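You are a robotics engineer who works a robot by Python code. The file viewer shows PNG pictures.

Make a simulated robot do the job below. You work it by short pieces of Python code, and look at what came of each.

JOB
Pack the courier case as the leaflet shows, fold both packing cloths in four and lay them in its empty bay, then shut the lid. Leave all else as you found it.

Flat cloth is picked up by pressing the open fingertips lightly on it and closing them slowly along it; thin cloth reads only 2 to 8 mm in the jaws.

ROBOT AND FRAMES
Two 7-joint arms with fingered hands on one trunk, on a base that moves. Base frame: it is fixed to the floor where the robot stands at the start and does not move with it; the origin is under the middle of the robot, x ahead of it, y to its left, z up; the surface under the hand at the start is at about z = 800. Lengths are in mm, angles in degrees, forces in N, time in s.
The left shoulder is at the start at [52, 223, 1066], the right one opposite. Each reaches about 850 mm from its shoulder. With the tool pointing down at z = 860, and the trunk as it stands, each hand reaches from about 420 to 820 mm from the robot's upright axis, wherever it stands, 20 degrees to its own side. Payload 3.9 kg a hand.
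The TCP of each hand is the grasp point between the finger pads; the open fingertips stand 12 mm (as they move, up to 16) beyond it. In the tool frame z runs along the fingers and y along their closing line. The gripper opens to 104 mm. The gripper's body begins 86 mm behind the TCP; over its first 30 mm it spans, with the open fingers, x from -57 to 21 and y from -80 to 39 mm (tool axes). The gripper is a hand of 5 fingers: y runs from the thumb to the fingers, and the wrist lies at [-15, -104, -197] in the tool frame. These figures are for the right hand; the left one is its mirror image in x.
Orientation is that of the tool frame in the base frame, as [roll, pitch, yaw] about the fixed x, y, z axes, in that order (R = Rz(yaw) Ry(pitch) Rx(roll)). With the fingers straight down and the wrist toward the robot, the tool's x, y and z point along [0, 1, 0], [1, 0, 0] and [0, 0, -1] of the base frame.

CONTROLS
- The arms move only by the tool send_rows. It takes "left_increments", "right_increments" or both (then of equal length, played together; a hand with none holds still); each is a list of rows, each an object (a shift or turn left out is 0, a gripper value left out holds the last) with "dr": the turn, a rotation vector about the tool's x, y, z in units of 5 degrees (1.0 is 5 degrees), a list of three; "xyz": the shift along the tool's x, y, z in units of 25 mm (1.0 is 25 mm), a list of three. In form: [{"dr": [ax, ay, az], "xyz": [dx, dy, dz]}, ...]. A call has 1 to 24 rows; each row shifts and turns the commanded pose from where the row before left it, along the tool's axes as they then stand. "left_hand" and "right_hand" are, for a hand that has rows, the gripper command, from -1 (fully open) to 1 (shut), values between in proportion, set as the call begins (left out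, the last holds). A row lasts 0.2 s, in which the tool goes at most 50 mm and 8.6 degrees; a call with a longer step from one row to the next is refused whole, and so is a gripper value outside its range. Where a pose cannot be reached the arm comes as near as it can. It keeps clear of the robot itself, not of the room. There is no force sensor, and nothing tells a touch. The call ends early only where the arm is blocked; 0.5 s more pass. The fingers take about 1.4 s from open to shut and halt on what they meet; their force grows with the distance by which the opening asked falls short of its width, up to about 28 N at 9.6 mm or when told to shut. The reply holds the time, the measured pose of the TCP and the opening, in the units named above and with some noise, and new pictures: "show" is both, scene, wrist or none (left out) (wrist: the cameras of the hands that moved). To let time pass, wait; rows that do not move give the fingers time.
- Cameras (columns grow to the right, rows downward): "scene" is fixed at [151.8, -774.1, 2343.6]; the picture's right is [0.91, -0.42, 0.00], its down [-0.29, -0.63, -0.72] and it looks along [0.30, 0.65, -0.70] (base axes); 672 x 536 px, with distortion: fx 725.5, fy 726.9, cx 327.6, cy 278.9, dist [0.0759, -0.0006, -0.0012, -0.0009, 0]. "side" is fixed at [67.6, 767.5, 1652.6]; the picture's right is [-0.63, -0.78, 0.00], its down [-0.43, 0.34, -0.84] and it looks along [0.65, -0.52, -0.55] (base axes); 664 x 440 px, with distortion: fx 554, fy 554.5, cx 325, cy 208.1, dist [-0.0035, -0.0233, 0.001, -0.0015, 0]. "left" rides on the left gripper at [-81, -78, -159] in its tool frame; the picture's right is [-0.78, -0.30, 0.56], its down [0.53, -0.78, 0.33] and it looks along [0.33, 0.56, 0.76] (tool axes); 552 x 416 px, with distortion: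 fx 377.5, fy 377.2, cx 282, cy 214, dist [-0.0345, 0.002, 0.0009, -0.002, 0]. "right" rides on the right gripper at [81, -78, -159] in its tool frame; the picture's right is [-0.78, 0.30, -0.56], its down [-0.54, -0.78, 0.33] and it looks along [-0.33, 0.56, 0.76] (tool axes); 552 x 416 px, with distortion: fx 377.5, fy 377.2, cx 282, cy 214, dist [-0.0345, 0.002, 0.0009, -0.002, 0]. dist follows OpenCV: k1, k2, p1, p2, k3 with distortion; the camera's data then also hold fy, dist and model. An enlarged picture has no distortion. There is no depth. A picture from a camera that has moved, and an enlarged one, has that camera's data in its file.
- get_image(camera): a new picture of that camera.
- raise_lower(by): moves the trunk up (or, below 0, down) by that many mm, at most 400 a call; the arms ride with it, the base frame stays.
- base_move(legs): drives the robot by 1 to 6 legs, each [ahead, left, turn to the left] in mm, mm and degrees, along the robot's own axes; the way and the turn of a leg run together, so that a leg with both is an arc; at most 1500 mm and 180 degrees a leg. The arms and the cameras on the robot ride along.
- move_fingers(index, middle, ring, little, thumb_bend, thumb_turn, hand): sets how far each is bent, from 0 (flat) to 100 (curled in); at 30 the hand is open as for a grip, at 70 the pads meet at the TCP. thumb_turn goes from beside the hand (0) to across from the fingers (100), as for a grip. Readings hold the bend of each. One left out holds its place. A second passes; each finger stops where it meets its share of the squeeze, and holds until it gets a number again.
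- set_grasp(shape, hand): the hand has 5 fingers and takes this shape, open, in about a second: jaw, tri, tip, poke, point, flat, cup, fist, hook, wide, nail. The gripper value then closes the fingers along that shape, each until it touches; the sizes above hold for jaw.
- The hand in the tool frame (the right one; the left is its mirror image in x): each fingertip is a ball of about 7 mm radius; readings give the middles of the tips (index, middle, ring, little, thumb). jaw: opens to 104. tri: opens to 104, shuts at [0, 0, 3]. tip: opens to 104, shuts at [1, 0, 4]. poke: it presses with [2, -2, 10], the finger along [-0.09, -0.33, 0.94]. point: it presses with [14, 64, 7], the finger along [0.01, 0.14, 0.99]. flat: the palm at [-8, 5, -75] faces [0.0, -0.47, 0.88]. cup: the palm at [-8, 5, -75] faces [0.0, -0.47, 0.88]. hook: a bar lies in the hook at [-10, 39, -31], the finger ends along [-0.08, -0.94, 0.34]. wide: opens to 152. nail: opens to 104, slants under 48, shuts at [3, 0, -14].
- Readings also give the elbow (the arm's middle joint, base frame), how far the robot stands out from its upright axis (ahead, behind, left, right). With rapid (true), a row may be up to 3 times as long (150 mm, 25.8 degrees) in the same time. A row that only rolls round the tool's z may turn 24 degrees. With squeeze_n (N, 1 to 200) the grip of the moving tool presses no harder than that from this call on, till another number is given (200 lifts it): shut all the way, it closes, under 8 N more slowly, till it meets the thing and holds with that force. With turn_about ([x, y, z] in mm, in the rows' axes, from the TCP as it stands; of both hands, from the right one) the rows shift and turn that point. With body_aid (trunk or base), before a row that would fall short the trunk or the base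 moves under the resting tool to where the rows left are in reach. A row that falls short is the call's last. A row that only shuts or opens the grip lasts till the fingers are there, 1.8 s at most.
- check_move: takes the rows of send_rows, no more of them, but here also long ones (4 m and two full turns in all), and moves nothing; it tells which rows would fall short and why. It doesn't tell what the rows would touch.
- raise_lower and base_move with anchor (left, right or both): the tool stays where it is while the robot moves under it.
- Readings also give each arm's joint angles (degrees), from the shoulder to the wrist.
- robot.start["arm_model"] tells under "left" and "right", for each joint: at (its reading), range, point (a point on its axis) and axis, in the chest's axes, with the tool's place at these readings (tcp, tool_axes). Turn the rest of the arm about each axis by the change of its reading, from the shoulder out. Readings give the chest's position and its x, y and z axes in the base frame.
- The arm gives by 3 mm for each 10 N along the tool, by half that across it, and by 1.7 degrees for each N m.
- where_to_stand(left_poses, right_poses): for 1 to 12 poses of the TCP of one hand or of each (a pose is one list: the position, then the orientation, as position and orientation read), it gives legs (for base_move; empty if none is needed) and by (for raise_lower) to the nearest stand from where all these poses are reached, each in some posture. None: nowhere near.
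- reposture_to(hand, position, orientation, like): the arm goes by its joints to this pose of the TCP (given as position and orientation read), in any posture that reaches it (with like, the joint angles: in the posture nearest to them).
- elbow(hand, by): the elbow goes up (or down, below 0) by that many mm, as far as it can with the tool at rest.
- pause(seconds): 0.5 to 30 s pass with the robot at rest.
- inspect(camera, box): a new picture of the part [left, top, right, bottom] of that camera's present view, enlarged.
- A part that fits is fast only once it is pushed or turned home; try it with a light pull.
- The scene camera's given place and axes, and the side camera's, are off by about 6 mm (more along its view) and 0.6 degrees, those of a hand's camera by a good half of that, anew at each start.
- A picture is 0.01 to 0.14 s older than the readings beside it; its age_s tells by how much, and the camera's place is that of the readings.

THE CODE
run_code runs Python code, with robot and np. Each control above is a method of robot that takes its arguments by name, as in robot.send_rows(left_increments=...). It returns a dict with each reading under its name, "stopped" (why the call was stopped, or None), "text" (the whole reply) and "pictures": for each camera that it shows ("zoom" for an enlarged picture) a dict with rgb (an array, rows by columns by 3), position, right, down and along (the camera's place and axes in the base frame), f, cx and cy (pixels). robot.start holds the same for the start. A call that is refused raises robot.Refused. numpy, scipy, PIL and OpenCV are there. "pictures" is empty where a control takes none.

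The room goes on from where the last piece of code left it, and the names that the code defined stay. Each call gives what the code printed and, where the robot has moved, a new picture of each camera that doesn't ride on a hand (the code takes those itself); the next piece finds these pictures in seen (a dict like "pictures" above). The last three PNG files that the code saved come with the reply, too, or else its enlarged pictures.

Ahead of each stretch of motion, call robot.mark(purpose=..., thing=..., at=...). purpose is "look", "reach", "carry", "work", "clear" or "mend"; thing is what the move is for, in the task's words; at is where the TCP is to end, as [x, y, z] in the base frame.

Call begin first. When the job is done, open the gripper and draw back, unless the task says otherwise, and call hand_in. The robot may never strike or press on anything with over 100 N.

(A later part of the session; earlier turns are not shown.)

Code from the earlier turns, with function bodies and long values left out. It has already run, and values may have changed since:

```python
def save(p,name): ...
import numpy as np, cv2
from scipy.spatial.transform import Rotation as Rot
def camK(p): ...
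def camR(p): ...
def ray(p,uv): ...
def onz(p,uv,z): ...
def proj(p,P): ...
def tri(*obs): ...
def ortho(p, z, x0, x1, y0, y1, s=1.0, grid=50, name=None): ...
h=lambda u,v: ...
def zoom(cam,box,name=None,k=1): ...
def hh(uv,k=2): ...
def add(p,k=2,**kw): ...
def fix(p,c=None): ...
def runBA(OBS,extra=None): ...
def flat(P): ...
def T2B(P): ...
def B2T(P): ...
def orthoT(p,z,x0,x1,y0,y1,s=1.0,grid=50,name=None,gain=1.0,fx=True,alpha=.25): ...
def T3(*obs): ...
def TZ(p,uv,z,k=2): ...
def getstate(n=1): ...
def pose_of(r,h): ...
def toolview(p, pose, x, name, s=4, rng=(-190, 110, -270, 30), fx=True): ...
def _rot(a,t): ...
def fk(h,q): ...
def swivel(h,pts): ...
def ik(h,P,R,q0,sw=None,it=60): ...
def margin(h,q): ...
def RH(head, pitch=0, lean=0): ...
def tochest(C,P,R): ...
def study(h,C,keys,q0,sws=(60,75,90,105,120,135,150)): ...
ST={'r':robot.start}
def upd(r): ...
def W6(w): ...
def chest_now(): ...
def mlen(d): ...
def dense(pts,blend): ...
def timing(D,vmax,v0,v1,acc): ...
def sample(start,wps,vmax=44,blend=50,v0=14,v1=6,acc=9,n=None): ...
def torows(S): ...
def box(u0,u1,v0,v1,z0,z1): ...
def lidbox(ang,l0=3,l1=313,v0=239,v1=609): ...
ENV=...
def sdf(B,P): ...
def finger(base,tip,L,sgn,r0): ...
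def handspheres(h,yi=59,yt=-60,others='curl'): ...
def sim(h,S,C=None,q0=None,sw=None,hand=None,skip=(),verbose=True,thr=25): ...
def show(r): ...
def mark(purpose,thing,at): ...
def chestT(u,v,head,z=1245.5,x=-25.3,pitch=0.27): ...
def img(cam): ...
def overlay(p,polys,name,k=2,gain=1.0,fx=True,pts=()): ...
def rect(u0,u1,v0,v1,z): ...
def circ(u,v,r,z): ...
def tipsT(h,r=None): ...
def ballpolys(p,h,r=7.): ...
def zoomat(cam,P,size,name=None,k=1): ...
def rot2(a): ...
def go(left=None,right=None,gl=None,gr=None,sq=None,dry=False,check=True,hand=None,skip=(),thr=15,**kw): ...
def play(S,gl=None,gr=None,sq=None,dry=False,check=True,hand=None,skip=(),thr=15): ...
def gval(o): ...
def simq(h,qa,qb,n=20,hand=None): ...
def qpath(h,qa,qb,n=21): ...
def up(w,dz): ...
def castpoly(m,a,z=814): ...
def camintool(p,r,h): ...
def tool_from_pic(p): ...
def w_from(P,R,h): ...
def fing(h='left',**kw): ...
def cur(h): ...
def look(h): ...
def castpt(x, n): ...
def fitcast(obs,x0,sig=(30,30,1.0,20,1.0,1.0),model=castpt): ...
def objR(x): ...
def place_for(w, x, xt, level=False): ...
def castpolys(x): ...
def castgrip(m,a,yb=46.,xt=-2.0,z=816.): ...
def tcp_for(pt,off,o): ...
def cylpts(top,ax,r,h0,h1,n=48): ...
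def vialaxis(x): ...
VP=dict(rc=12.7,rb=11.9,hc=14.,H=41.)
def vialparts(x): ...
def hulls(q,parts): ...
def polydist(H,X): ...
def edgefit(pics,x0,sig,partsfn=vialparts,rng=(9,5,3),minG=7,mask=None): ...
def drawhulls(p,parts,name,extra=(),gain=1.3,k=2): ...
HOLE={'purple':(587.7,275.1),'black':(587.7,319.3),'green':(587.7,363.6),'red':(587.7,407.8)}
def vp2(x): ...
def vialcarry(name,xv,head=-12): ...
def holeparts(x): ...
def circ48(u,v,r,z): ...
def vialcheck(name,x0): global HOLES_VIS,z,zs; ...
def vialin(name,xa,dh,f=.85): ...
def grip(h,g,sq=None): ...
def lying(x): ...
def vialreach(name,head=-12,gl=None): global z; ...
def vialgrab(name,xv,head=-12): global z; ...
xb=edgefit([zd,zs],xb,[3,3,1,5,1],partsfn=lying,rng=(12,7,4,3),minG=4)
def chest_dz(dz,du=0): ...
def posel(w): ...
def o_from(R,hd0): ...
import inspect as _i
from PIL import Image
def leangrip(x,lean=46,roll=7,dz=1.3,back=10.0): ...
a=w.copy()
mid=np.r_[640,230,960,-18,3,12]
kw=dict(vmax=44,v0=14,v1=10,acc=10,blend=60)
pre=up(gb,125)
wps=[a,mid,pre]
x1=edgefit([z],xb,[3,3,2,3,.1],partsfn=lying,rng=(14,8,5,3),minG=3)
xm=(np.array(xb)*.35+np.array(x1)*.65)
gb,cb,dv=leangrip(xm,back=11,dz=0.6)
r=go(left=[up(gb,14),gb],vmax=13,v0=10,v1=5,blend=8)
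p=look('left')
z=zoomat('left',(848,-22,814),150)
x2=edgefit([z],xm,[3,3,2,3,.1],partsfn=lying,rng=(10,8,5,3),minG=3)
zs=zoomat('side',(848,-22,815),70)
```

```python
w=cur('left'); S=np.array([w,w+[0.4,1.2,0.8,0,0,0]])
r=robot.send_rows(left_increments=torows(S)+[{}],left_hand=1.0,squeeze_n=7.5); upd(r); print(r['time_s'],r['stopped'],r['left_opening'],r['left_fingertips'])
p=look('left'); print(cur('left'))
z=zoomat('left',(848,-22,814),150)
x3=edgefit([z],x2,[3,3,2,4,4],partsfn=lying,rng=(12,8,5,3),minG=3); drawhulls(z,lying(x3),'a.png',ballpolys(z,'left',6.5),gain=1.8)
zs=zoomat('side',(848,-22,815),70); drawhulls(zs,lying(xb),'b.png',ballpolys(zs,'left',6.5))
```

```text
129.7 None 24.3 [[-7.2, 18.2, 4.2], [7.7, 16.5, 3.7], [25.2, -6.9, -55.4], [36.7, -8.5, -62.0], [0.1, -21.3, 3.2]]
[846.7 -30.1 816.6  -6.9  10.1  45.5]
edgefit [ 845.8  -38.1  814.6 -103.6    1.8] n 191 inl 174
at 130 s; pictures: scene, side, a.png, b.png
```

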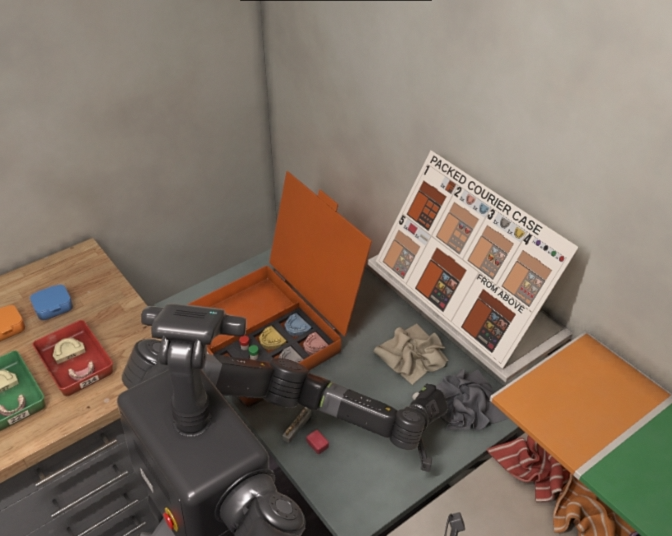

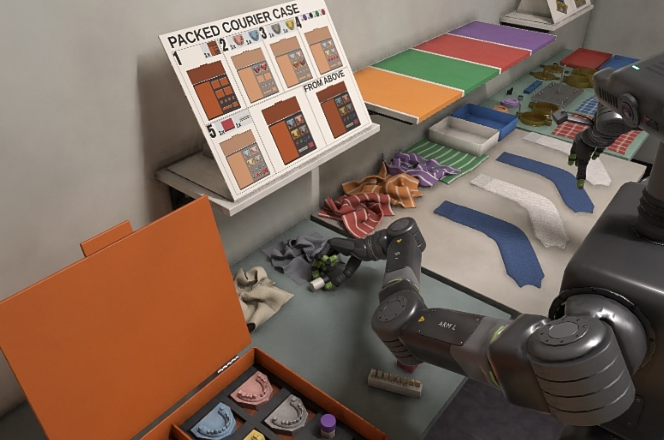

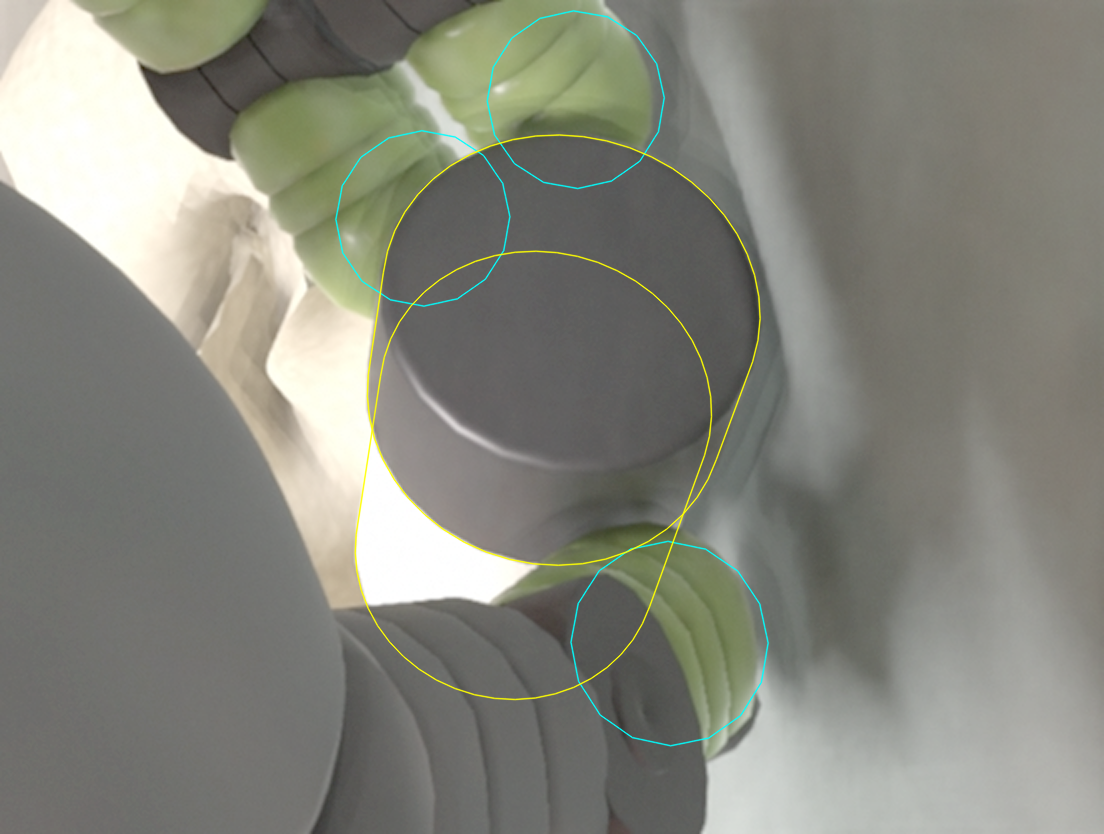

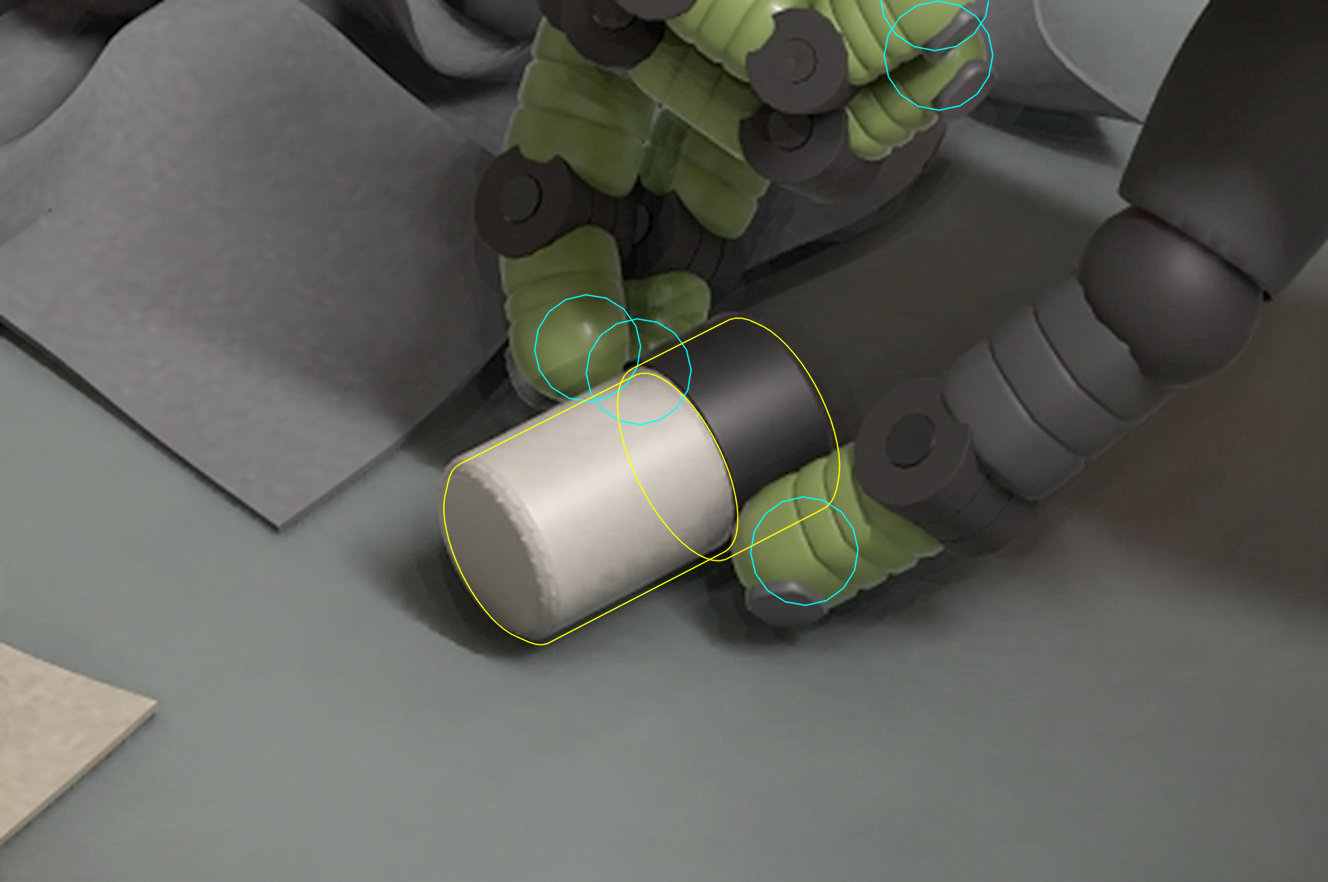

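```python
mark('carry','black vial',[*HOLE['black'],841])
w0=cur('left'); P0,R0_=W6(w0)
def dirof(x): 
    d=np.array([np.cos(np.radians(x[3])),np.sin(np.radians(x[3])),np.tan(np.radians(x[4]))]); return d/np.linalg.norm(d)
topL=R0_.T@(np.array(x3[:3])-P0); dL=R0_.T@dirof(x3); print(topL,dL)
r=robot.raise_lower(by=90); upd(r); print(r['stopped'],r['left_opening'],r['left_fingertips'],r['left_joint angles'],B2T(r['left_elbow']),r['chest position'],r['right_joint angles'])
p=look('left'); w=cur('left'); print(w)
P,R=W6(w); d=R@dL; x0=np.r_[P+R@topL,np.degrees(np.arctan2(d[1],d[0])),np.degrees(np.arcsin(d[2]))]
z=zoomat('left',P,150)
x4=edgefit([z],x0,[2,2,2,4,4],partsfn=lying,rng=(12,8,5,3),minG=3); drawhulls(z,lying(x4),'a.png',ballpolys(z,'left',6.5),gain=1.8)
print(R.T@(np.array(x4[:3])-P),R.T@dirof(x4))
```

```text
[-7.1  0.9 -4.3] [-0.7  0.  -0.7]
None 21.3 [[-8.9, 16.1, 3.6], [8.0, 15.0, 3.7], [24.9, -4.5, -63.5], [37.1, -6.2, -69.8], [-1.0, -19.0, 2.4]] [48.6, -18.6, -51.6, 46.7, -33.3, -78.4, 27.7] [ 491.2   96.4 1049.2] [214.1, 34.2, 1243.4] [37.7, 130.4, -48.6, 134.7, -110.1, 63.6, -84.9]
[845.7 -31.4 905.   -7.   10.   45.4]
edgefit [ 847.4  -37.7  903.3 -101.     1.1] n 103 inl 74
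[-5.5  3.  -2.6] [-0.7  0.1 -0.7]
at 131 s; pictures: scene, side, a.png
```

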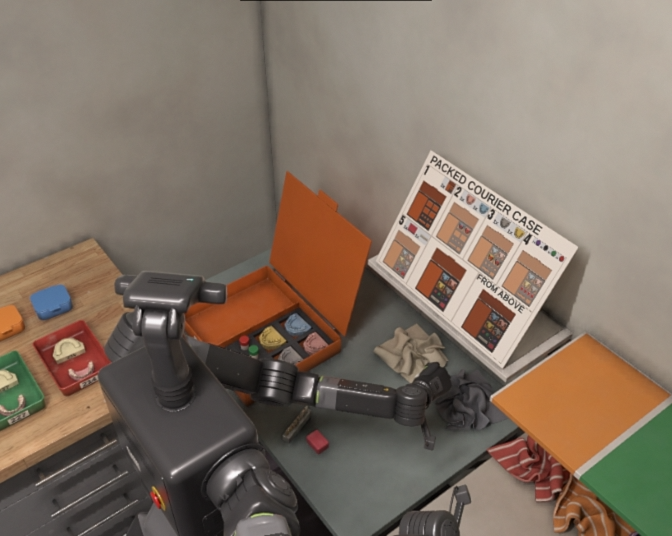

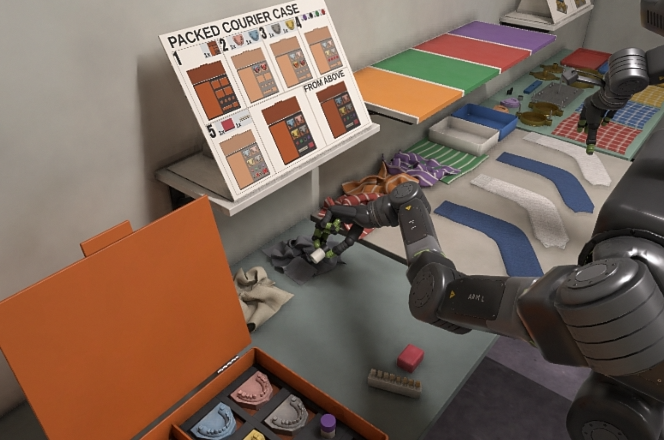

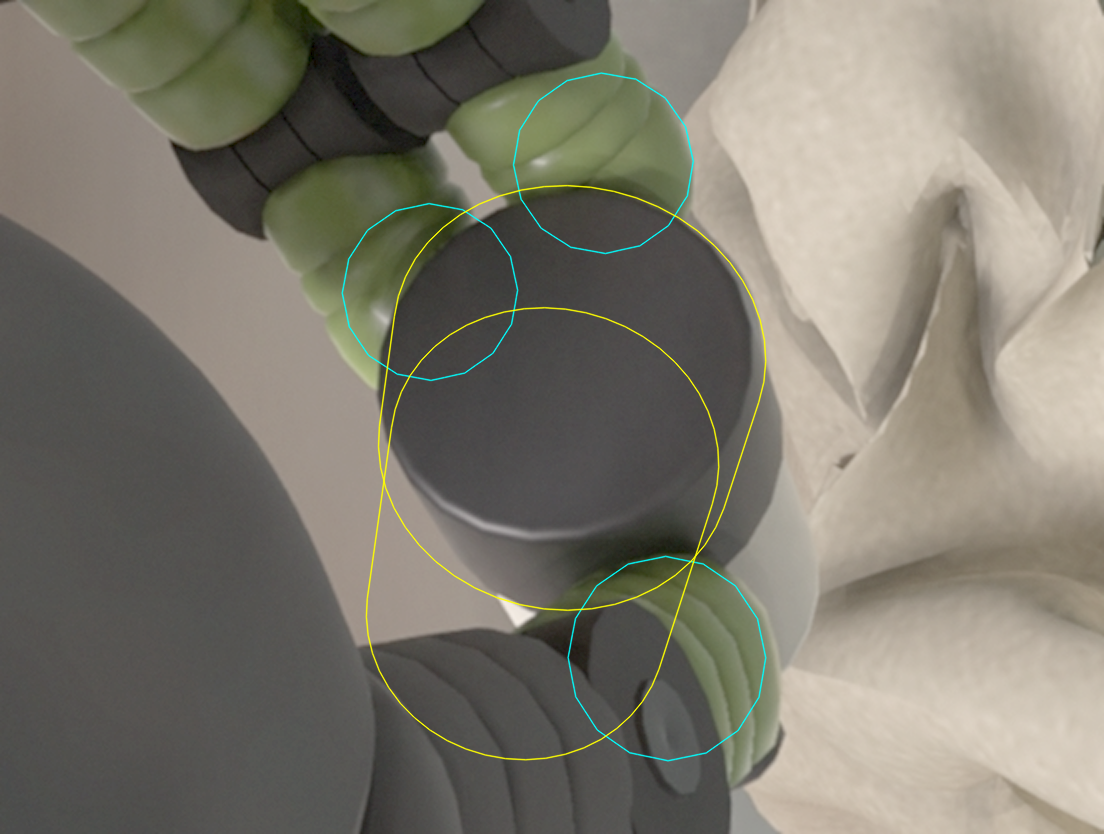

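```python
zs=zoomat('side',P,70)
best=None
for tl in (20,30,40):
    x0=np.r_[P+R@np.array([-3,-1,-6.]),-104,tl]
    xx=edgefit([z,zs],x0,[3,3,3,10,10],partsfn=lying,rng=(25,14,8,5,3),minG=3)
x4=edgefit([z,zs],xx,[3,3,3,10,10],partsfn=lying,rng=(8,5,3),minG=3)
drawhulls(z,lying(x4),'a.png',ballpolys(z,'left',6.5),gain=1.5); drawhulls(zs,lying(x4),'b.png',ballpolys(zs,'left',6.5))
print(R.T@(np.array(x4[:3])-P),np.round(R.T@dirof(x4),3).tolist())
```

```text
edgefit [ 844.3  -39.1  905.7 -103.8   20.7] n 298 inl 266
edgefit [ 844.3  -39.1  905.7 -103.9   20.8] n 298 inl 268
edgefit [ 845.8  -38.4  906.5 -103.9   34. ] n 188 inl 138
edgefit [ 845.8  -38.3  906.4 -104.    34. ] n 190 inl 138
[-3.7  1.9 -5.6] [-0.179, 0.069, -0.981]
at 131 s; pictures: a.png, b.png
```

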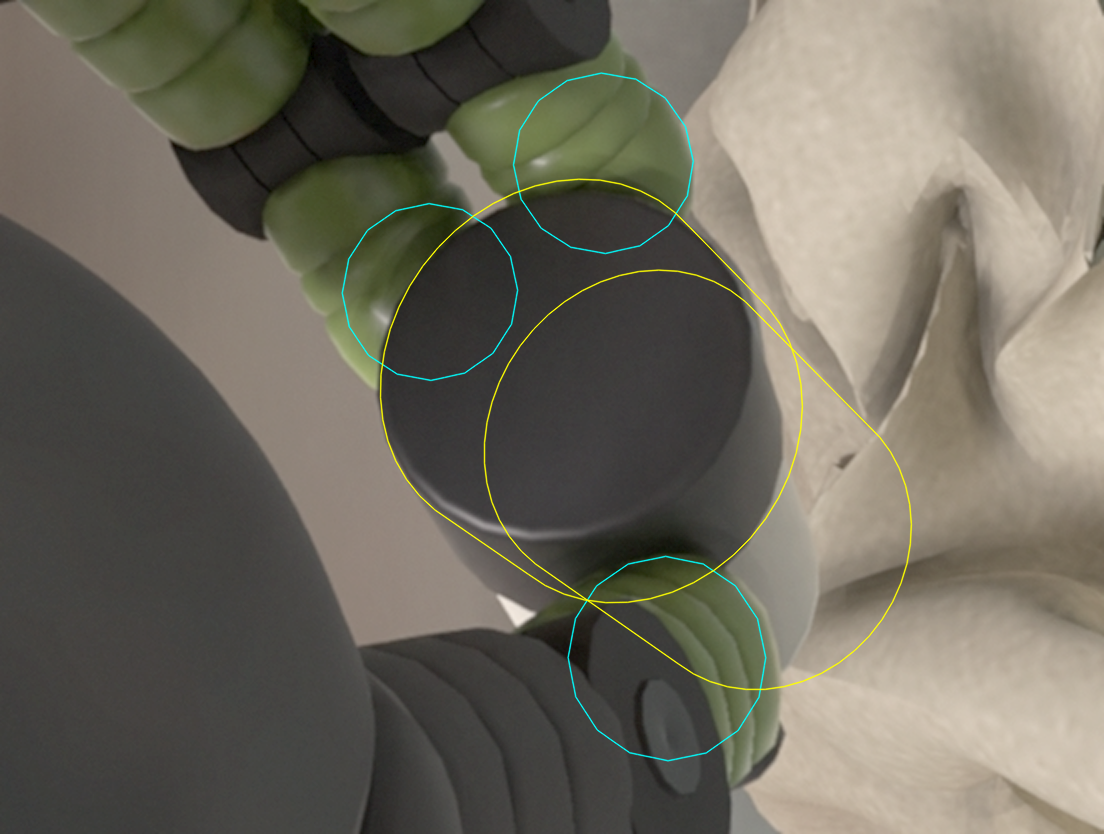

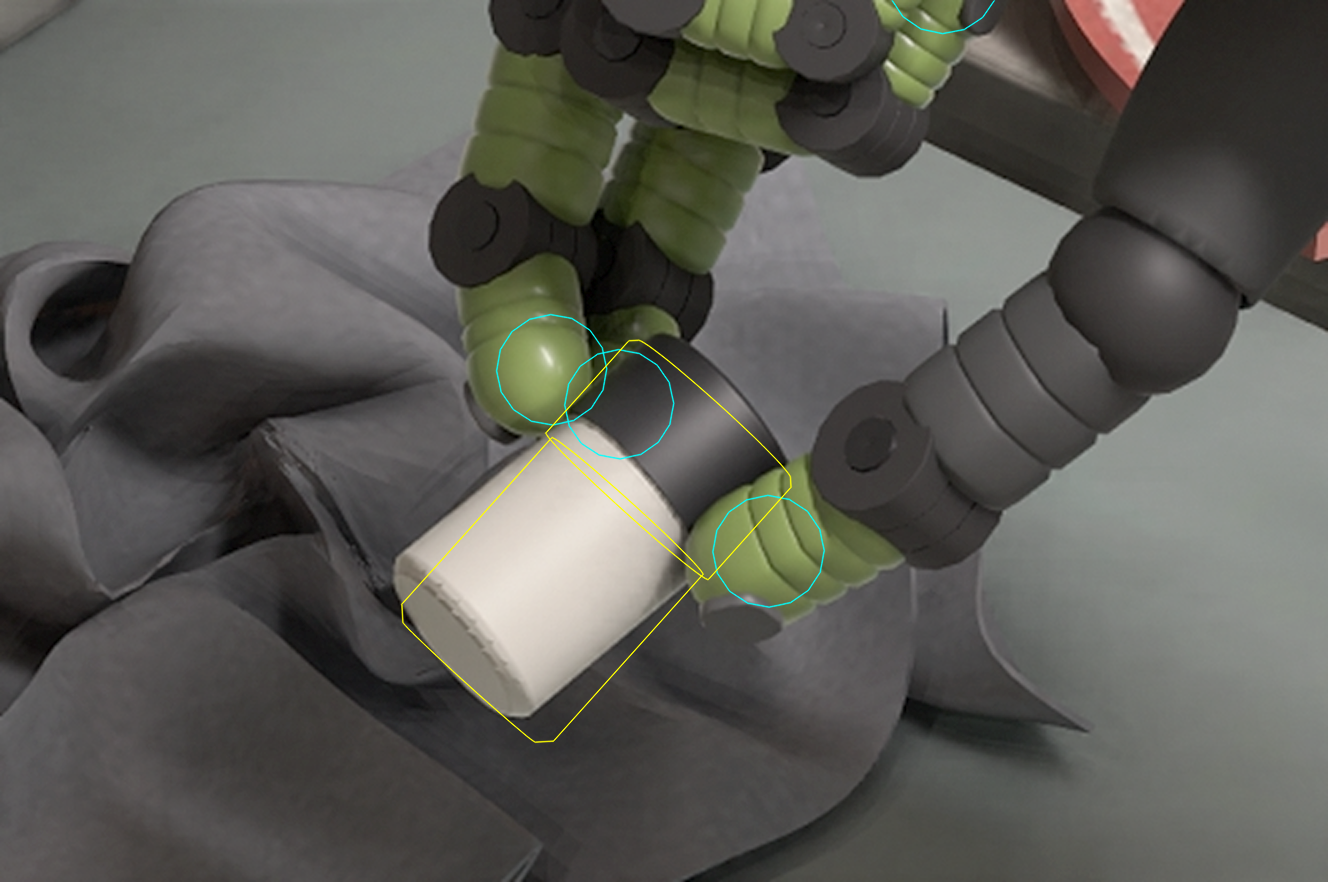

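```python
x4=np.array([844.3,-39.1,905.7,-103.8,20.7]); x4=edgefit([z,zs],x4,[3,3,3,10,10],partsfn=lying,rng=(5,3),minG=3)
topL=R.T@(np.array(x4[:3])-P); dL=R.T@dirof(x4); print(topL,np.round(dL,3).tolist())
def upright_pose(topL,dL,head,top):
    R1=RH(head); d=R1@dL; ax=np.cross(d,[0,0,1]); R2=Rot.from_rotvec(ax/np.linalg.norm(ax)*np.arccos(d[2])).as_matrix()@R1
    return np.r_[np.array(top)-R2@topL,o_from(R2,head)]
ENV.pop('vblack',None)
for hd in (-5,-15,-25):
    wf=upright_pose(topL,dL,hd,[*HOLE['black'],848]); print(wf)
    for sw in (60,100): sim('left',np.array([up(wf,20),wf]),q0=[71.5, 88.7, -111.7, 111.6, 45.8, -19.0, 36.2],sw=sw,hand=handspheres('left',24,-26,'tri'),thr=14,skip=('table',))
wf=upright_pose(topL,dL,-18,[*HOLE['black'],848]); wp=up(wf,12.5+10)
b=up(wf,72); m=np.r_[720,130,935,-12,5,12]
wps=[m,b,wp]; kw=dict(vmax=36,v0=10,v1=6,acc=8,blend=40)
go(left=wps,dry=True,hand={'left':handspheres('left',18,-20,'tri')},thr=30,**kw)
S=sample(cur('left'),wps,**kw)
for sw in ((56,56),(56,80),(56,110)): sim('left',S,sw=sw,hand=handspheres('left',18,-20,'tri'),thr=40,skip=('foam','vgreen2','vpurple2','vred2','castyellow','castgrey','castblue','castpink','cright','cfront','table'))
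```

```text
edgefit [ 844.3  -39.1  905.7 -103.7   20.7] n 301 inl 268
[-5.   0.6 -6. ] [-0.401, 0.05, -0.915]
[587.7 321.5 840.5  -5.7   3.1 -23.6]
left n=1 margin(30, 'j4', 0) fails[] q_end [-23  42  13 111  68 -51   0] {'trays/elbow': (-10.5, 1), 'trays/fore': (9.9, 1), 'foam/thumb': (12.7, 1), 'foam/middle': (9.0, 1), 'vgreen2/curled': (2.5, 1), 'vred2/curled': (11.5, 1), 'castgrey/index': (12.0, 1), 'castgrey/middle': (7.5, 1)}
left n=1 margin(30, 'j4', 0) fails[] q_end [-23  74 -11 111  72 -19  19] {'foam/thumb': (12.7, 1), 'foam/middle': (9.0, 1), 'vgreen2/curled': (2.5, 1), 'vred2/curled': (11.5, 1), 'castgrey/index': (12.0, 1), 'castgrey/middle': (7.5, 1)}
[588.1 321.4 840.5 -15.7   3.1 -23.6]
left n=1 margin(35, 'j4', 0) fails[] q_end [-18  44  11 106  77 -56 -13] {'trays/elbow': (-8.6, 1), 'trays/fore': (11.5, 1), 'foam/thumb': (12.7, 1), 'foam/middle': (9.0, 1), 'vgreen2/curled': (5.0, 1), 'castgrey/index': (13.2, 1), 'castgrey/middle': (6.4, 1)}
left n=1 margin(35, 'j4', 0) fails[] q_end [-15  75 -18 106  99 -24 -12] {'foam/thumb': (12.7, 1), 'foam/middle': (9.0, 1), 'vgreen2/curled': (5.0, 1), 'castgrey/index': (13.2, 1), 'castgrey/middle': (6.4, 1)}
[588.4 321.3 840.5 -25.7   3.1 -23.6]
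left n=1 margin(40, 'j4', 0) fails[] q_end [-13  46   8 101  84 -62 -24] {'trays/elbow': (-5.9, 1), 'foam/thumb': (12.7, 1), 'foam/middle': (9.0, 1), 'vpurple2/index': (11.1, 1), 'vgreen2/thumb': (11.6, 1), 'vgreen2/curled': (11.9, 1), 'castgrey/middle': (6.1, 1)}
left n=1 margin(40, 'j4', 0) fails[] q_end [ -3  75 -28 101 114 -31 -31] {'foam/thumb': (12.7, 1), 'foam/middle': (9.0, 1), 'vpurple2/index': (11.1, 1), 'vgreen2/thumb': (11.6, 1), 'vgreen2/curled': (11.9, 1), 'castgrey/middle': (6.1, 1)}
left n=16 margin(5, 'j2', 0) fails[] q_end [ -8  24  27 108  65 -84 -22] {'bench/elbow': (-29.4, 16), 'trays/elbow': (-46.7, 13), 'bench/fore': (9.0, 16), 'trays/fore': (-22.1, 16), 'vpurple2/index': (19.1, 16), 'vgreen2/thumb': (19.8, 16), 'vgreen2/middle': (20.9, 16), 'vgreen2/curled': (26.7, 16), 'castgrey/middle': (24.6, 16)}
every row is in reach
left fingertips at the last pose, as now bent (base frame): [[523.0, 427.0, 866.0], [524.0, 443.0, 859.0], [504.0, 487.0, 914.0], [505.0, 500.0, 915.0], [489.0, 438.0, 863.0]]
left n=16 margin(10, 'j2', 0) fails[] q_end [-16  43  15 108  78 -63 -15] {'trays/elbow': (-13.5, 16), 'trays/fore': (12.0, 16), 'bench/elbow': (35.5, 16)}
left n=16 margin(10, 'j2', 0) fails[] q_end [-21  61   3 108  90 -43 -12] {}
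left n=16 margin(10, 'j2', 0) fails[] q_end [  4  84 -41 108 116 -19 -23] {}
at 131 s; pictures: scene, side
```

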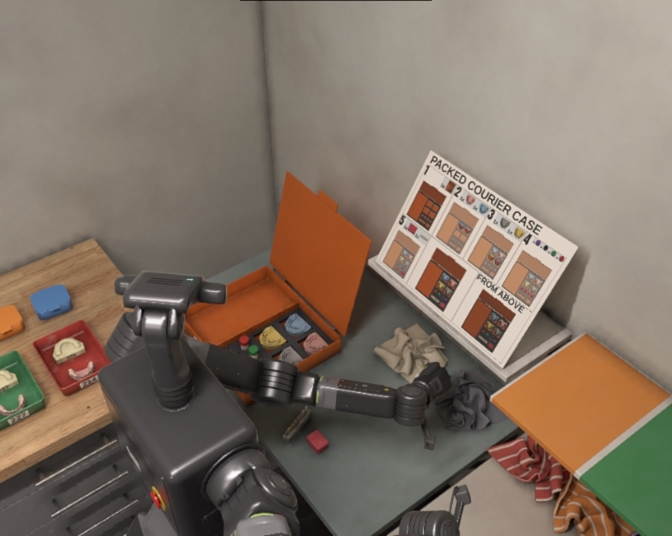

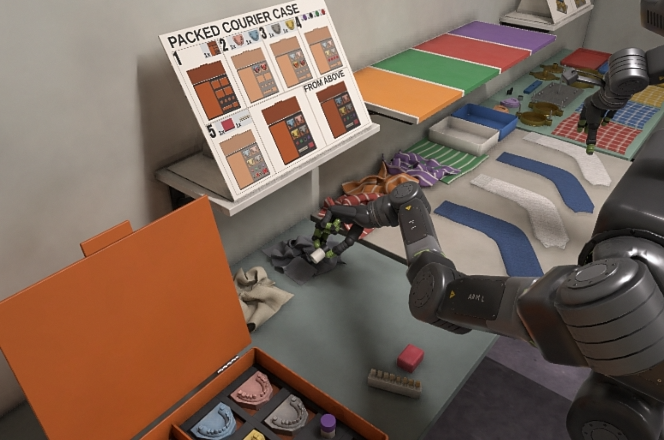

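```python
wf=upright_pose(topL,dL,-20,[*HOLE['black'],848]); wp=up(wf,12.5+10)
b=up(wf,72); m=np.r_[720,130,935,-12,5,12]
wps=[m,b,wp]; S=sample(cur('left'),wps,**kw)
for k in (7,8,9,10,11): 
    print(k,S[k]); sim('left',S[:k+1],sw=(35,35),hand=handspheres('left',18,-20,'tri'),thr=50,skip=('foam','vgreen2','vpurple2','vred2','castyellow','castgrey','castblue','castpink','table','beigecloth','greycloth'))
```

```text
7 [718.9 132.5 932.6 -12.2   5.1  11.7]
left n=7 margin(6, 'j2', 0) fails[] q_end [ 27  23 -35 116   8 -89  23] {'bench/elbow': (4.7, 7)}
8 [698.1 161.8 931.3 -13.4   4.7   6.1]
left n=8 margin(6, 'j2', 0) fails[] q_end [ 20  27 -26 120  16 -86  20] {'bench/elbow': (-4.9, 8), 'trays/elbow': (41.6, 8)}
9 [677.9 191.2 927.8 -14.8   4.4   0.6]
left n=9 margin(6, 'j2', 0) fails[] q_end [ 13  30 -16 123  26 -82  16] {'bench/elbow': (-8.2, 9), 'trays/elbow': (2.0, 9), 'bench/fore': (43.6, 9)}
10 [657.6 220.7 924.3 -16.1   4.1  -4.9]
left n=10 margin(6, 'j2', 0) fails[] q_end [  6  31  -5 123  37 -80   9] {'bench/elbow': (-10.1, 10), 'trays/elbow': (-33.2, 10), 'bench/fore': (40.4, 10), 'trays/fore': (48.3, 10)}
11 [637.3 250.1 920.8 -17.4   3.8 -10.4]
left n=11 margin(6, 'j2', 0) fails[] q_end [  0  32   6 122  48 -79   2] {'bench/elbow': (-10.9, 11), 'trays/elbow': (-58.6, 11), 'bench/fore': (38.5, 11), 'trays/fore': (22.6, 11)}
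at 131 s; pictures: none, as the robot has not moved
```

```python
print(S[5]); sim('left',S[:6],sw=(35,35),hand=handspheres('left',18,-20,'tri'),thr=80,skip=('foam','vgreen2','vpurple2','vred2','castyellow','castgrey','castblue','castpink','table','beigecloth','greycloth'))
r=play({'left':S[:6]}); print(r['left_fingertips'])
```

```text
[762.2  75.8 924.9 -10.3   6.7  23.2]
left n=5 margin(6, 'j2', 0) fails[] q_end [ 36  12 -47 101  -7 -90  25] {'cfront/elbow': (71.5, 5), 'cright/elbow': (73.4, 5), 'bench/elbow': (57.5, 5)}
t=133.8 rows=5 stopped=None
 left: [763.2  77.5 927.  -10.2   6.7  23.6] err [1.  1.7 2.1 0.1 0.  0.4] open 19.9 q [ 36  12 -48 100  -7 -91  25] sw 36 elbow [456.6 267.9 989.8]
[[-8.9, 16.1, 3.6], [8.3, 15.3, 3.3], [26.3, -4.5, -66.2], [37.1, -6.2, -69.8], [-0.4, -19.2, 3.1]]
at 134 s; pictures: scene, side
```

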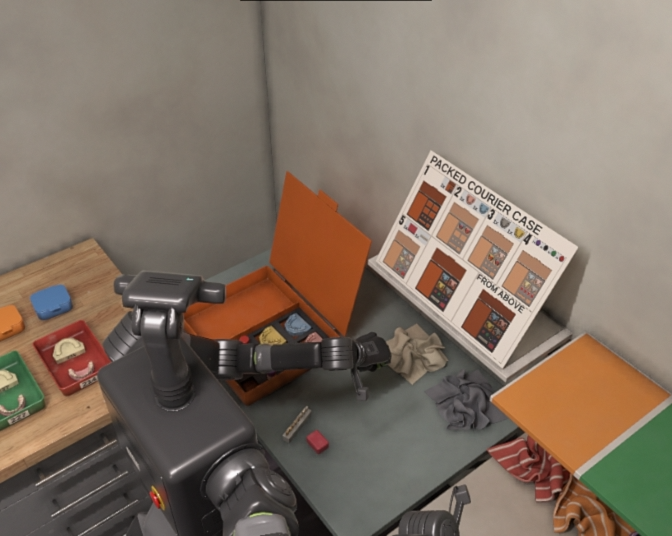

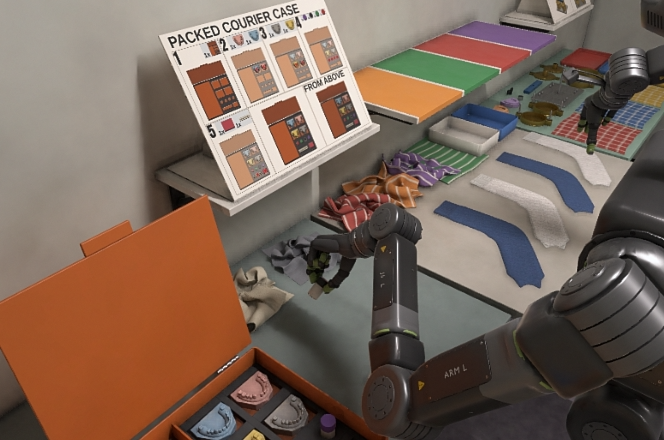

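```python
C=chest_now(); w=cur('left'); P,R=W6(w); q=np.array(ST['r']['left_joint angles'])
for sw in (50,65,80,90,100):
    q,e=ik('left',*tochest(C,P,R),q,sw); print(sw,np.round(q),(fk('left',q)[2]@C[1].T+C[0])[3],margin('left',q).min())
r=robot.elbow(hand='left',by=190); upd(r); print(r['stopped'],r['time_s'],r['left_joint angles'],B2T(r['left_elbow']),swivel('left',fk('left',r['left_joint angles'])[2]),r['left_fingertips'])
def heldvial(tilts=(0,8,16,24),cams=('side',)):
    global topL,dL,z,zs
    p=look('left'); w=cur('left'); P,R=W6(w); z=zoomat('left',P+R@np.array([4,0,8.]),160); Z=[z]+[zoomat(c,P,70) for c in cams]
    def parts(x):
        d=np.array([np.tan(np.radians(x[3])),np.tan(np.radians(x[4])),-1.]); d=R@d/np.linalg.norm(d)
        t=P+R@np.array(x[:3]); a=np.cross(d,R[:,1]);a/=np.linalg.norm(a);b=np.cross(d,a); tt=np.linspace(0,2*np.pi,48,endpoint=False)
        def cyl(r,h0,h1): ring=r*(np.outer(np.cos(tt),a)+np.outer(np.sin(tt),b)); return np.vstack([t-d*h0+ring,t-d*h1+ring])
        return [np.vstack([cyl(VP['rc'],.8,VP['hc']),cyl(VP['rc']-.8,0,1)]),np.vstack([cyl(VP['rb'],VP['hc'],VP['H']-1.5),cyl(VP['rb']-1.5,VP['H']-2,VP['H'])])]
    X=[edgefit(Z,[-.2*t,0,-6.5,-t,2],[3,3,3,8,6],partsfn=parts,rng=(20,12,8,5,3),minG=3) for t in tilts]
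    return X,parts,Z
X,parts,Z=heldvial()
```

```text
50 [ 45.  18. -59. 100.   2. -91.  36.] [ 484.3  297.9 1028.5] 24.040398534360577
65 [ 56.  23. -73. 100.  11. -90.  48.] [ 512.5  320.2 1075.9] 25.460011433751802
80 [ 68.  24. -88. 100.  20. -86.  60.] [ 537.   328.8 1129.5] 28.708223529298976
90 [ 76.  24. -98. 100.  26. -83.  67.] [ 550.3  326.6 1166.9] 31.795443254952986
100 [  84.   22. -108.  100.   31.  -79.   74.] [ 560.7  318.1 1204.3] 35.534978146818545
None 135.7 [79.7, 23.0, -103.1, 100.2, 27.8, -81.8, 70.6] [ 558.6  328.9 1181.7] 94.68369455065108 [[-8.9, 16.1, 3.6], [8.3, 15.3, 3.3], [26.3, -4.5, -66.2], [37.1, -6.2, -69.8], [-0.4, -19.2, 3.1]]
edgefit [-3.9  1.8 -6.6 -7.7  3.1] n 133 inl 100
edgefit [ -4.8   0.5  -6.1 -23.9   1.9] n 176 inl 159
edgefit [ -4.8   0.5  -6.1 -24.    2. ] n 175 inl 162
edgefit [ -4.8   0.5  -6.1 -24.    2. ] n 178 inl 160
at 136 s; pictures: scene, side, 334_zoom.png, 335_zoom.png
```

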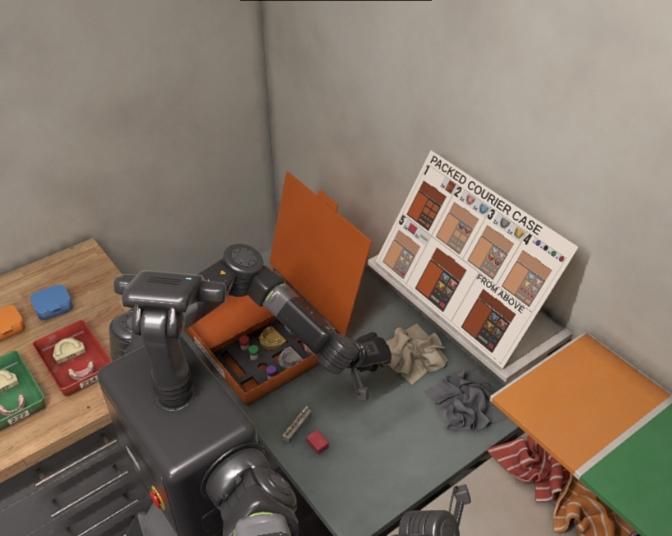

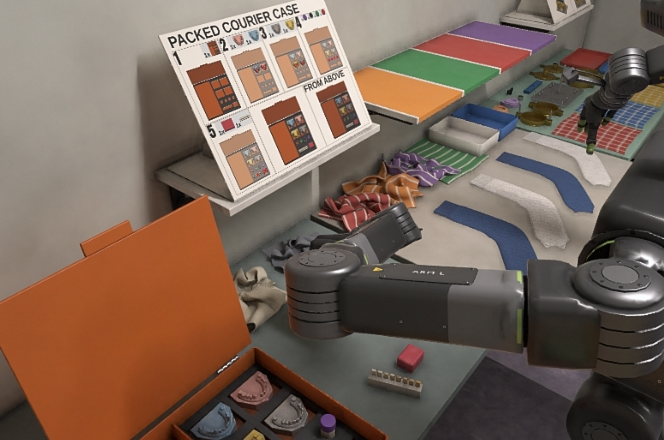

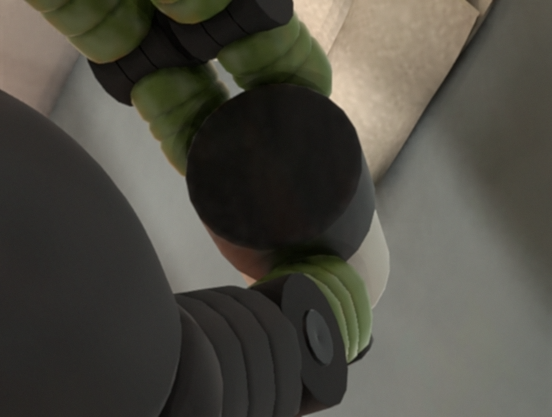

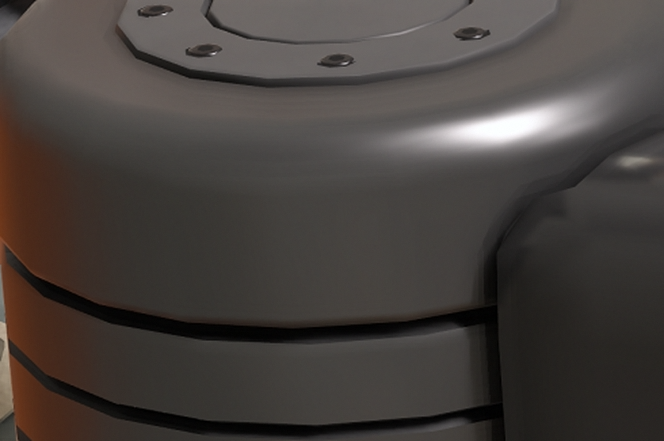

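```python
wps=[b,wp]; S=sample(cur('left'),wps,**kw)
sim('left',S,hand=handspheres('left',18,-20,'tri'),thr=25,skip=('table',))
r=go(left=wps,**kw); print(r['left_fingertips'])
w=cur('left'); P,R=W6(w)
p=look('left'); print(cur('left'))
z=zoomat('left',(*HOLE['black'],838),170); zs=zoomat('scene',(*HOLE['black'],838),50); zd=zoomat('side',(*HOLE['black'],838),70)
x0=np.r_[P+R@topL,0,0]
xa=edgefit([z],x0,[3,3,1.5,3,3],rng=(12,7,4,3),minG=3)
xs=edgefit([zs],xa,[2,2,.5,2,2],rng=(7,4,3),minG=4)
drawhulls(z,vialparts(xa)+holeparts([0,0]),'a.png',gain=1.8); drawhulls(zs,vialparts(xs)+holeparts([0,0]),'b.png'); drawhulls(zd,vialparts(xs)+holeparts([0,0]),'c.png')
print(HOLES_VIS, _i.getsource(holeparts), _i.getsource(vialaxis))
```

```text
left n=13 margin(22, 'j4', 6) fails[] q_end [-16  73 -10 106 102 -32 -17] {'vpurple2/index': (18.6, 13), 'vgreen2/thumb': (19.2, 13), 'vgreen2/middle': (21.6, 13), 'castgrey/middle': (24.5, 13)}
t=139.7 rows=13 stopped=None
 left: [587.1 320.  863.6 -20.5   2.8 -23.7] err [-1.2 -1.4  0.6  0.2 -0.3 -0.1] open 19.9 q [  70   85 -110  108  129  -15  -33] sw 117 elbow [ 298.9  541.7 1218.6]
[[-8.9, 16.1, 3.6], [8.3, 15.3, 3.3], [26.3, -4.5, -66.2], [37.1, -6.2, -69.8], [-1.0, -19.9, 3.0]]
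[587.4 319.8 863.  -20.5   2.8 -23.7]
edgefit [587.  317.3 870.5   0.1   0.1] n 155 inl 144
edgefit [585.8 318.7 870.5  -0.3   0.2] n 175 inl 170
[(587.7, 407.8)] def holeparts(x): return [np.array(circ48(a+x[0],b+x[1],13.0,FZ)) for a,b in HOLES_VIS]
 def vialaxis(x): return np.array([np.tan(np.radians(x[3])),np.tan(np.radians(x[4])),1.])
at 140 s; pictures: scene, side, a.png, b.png, c.png
```

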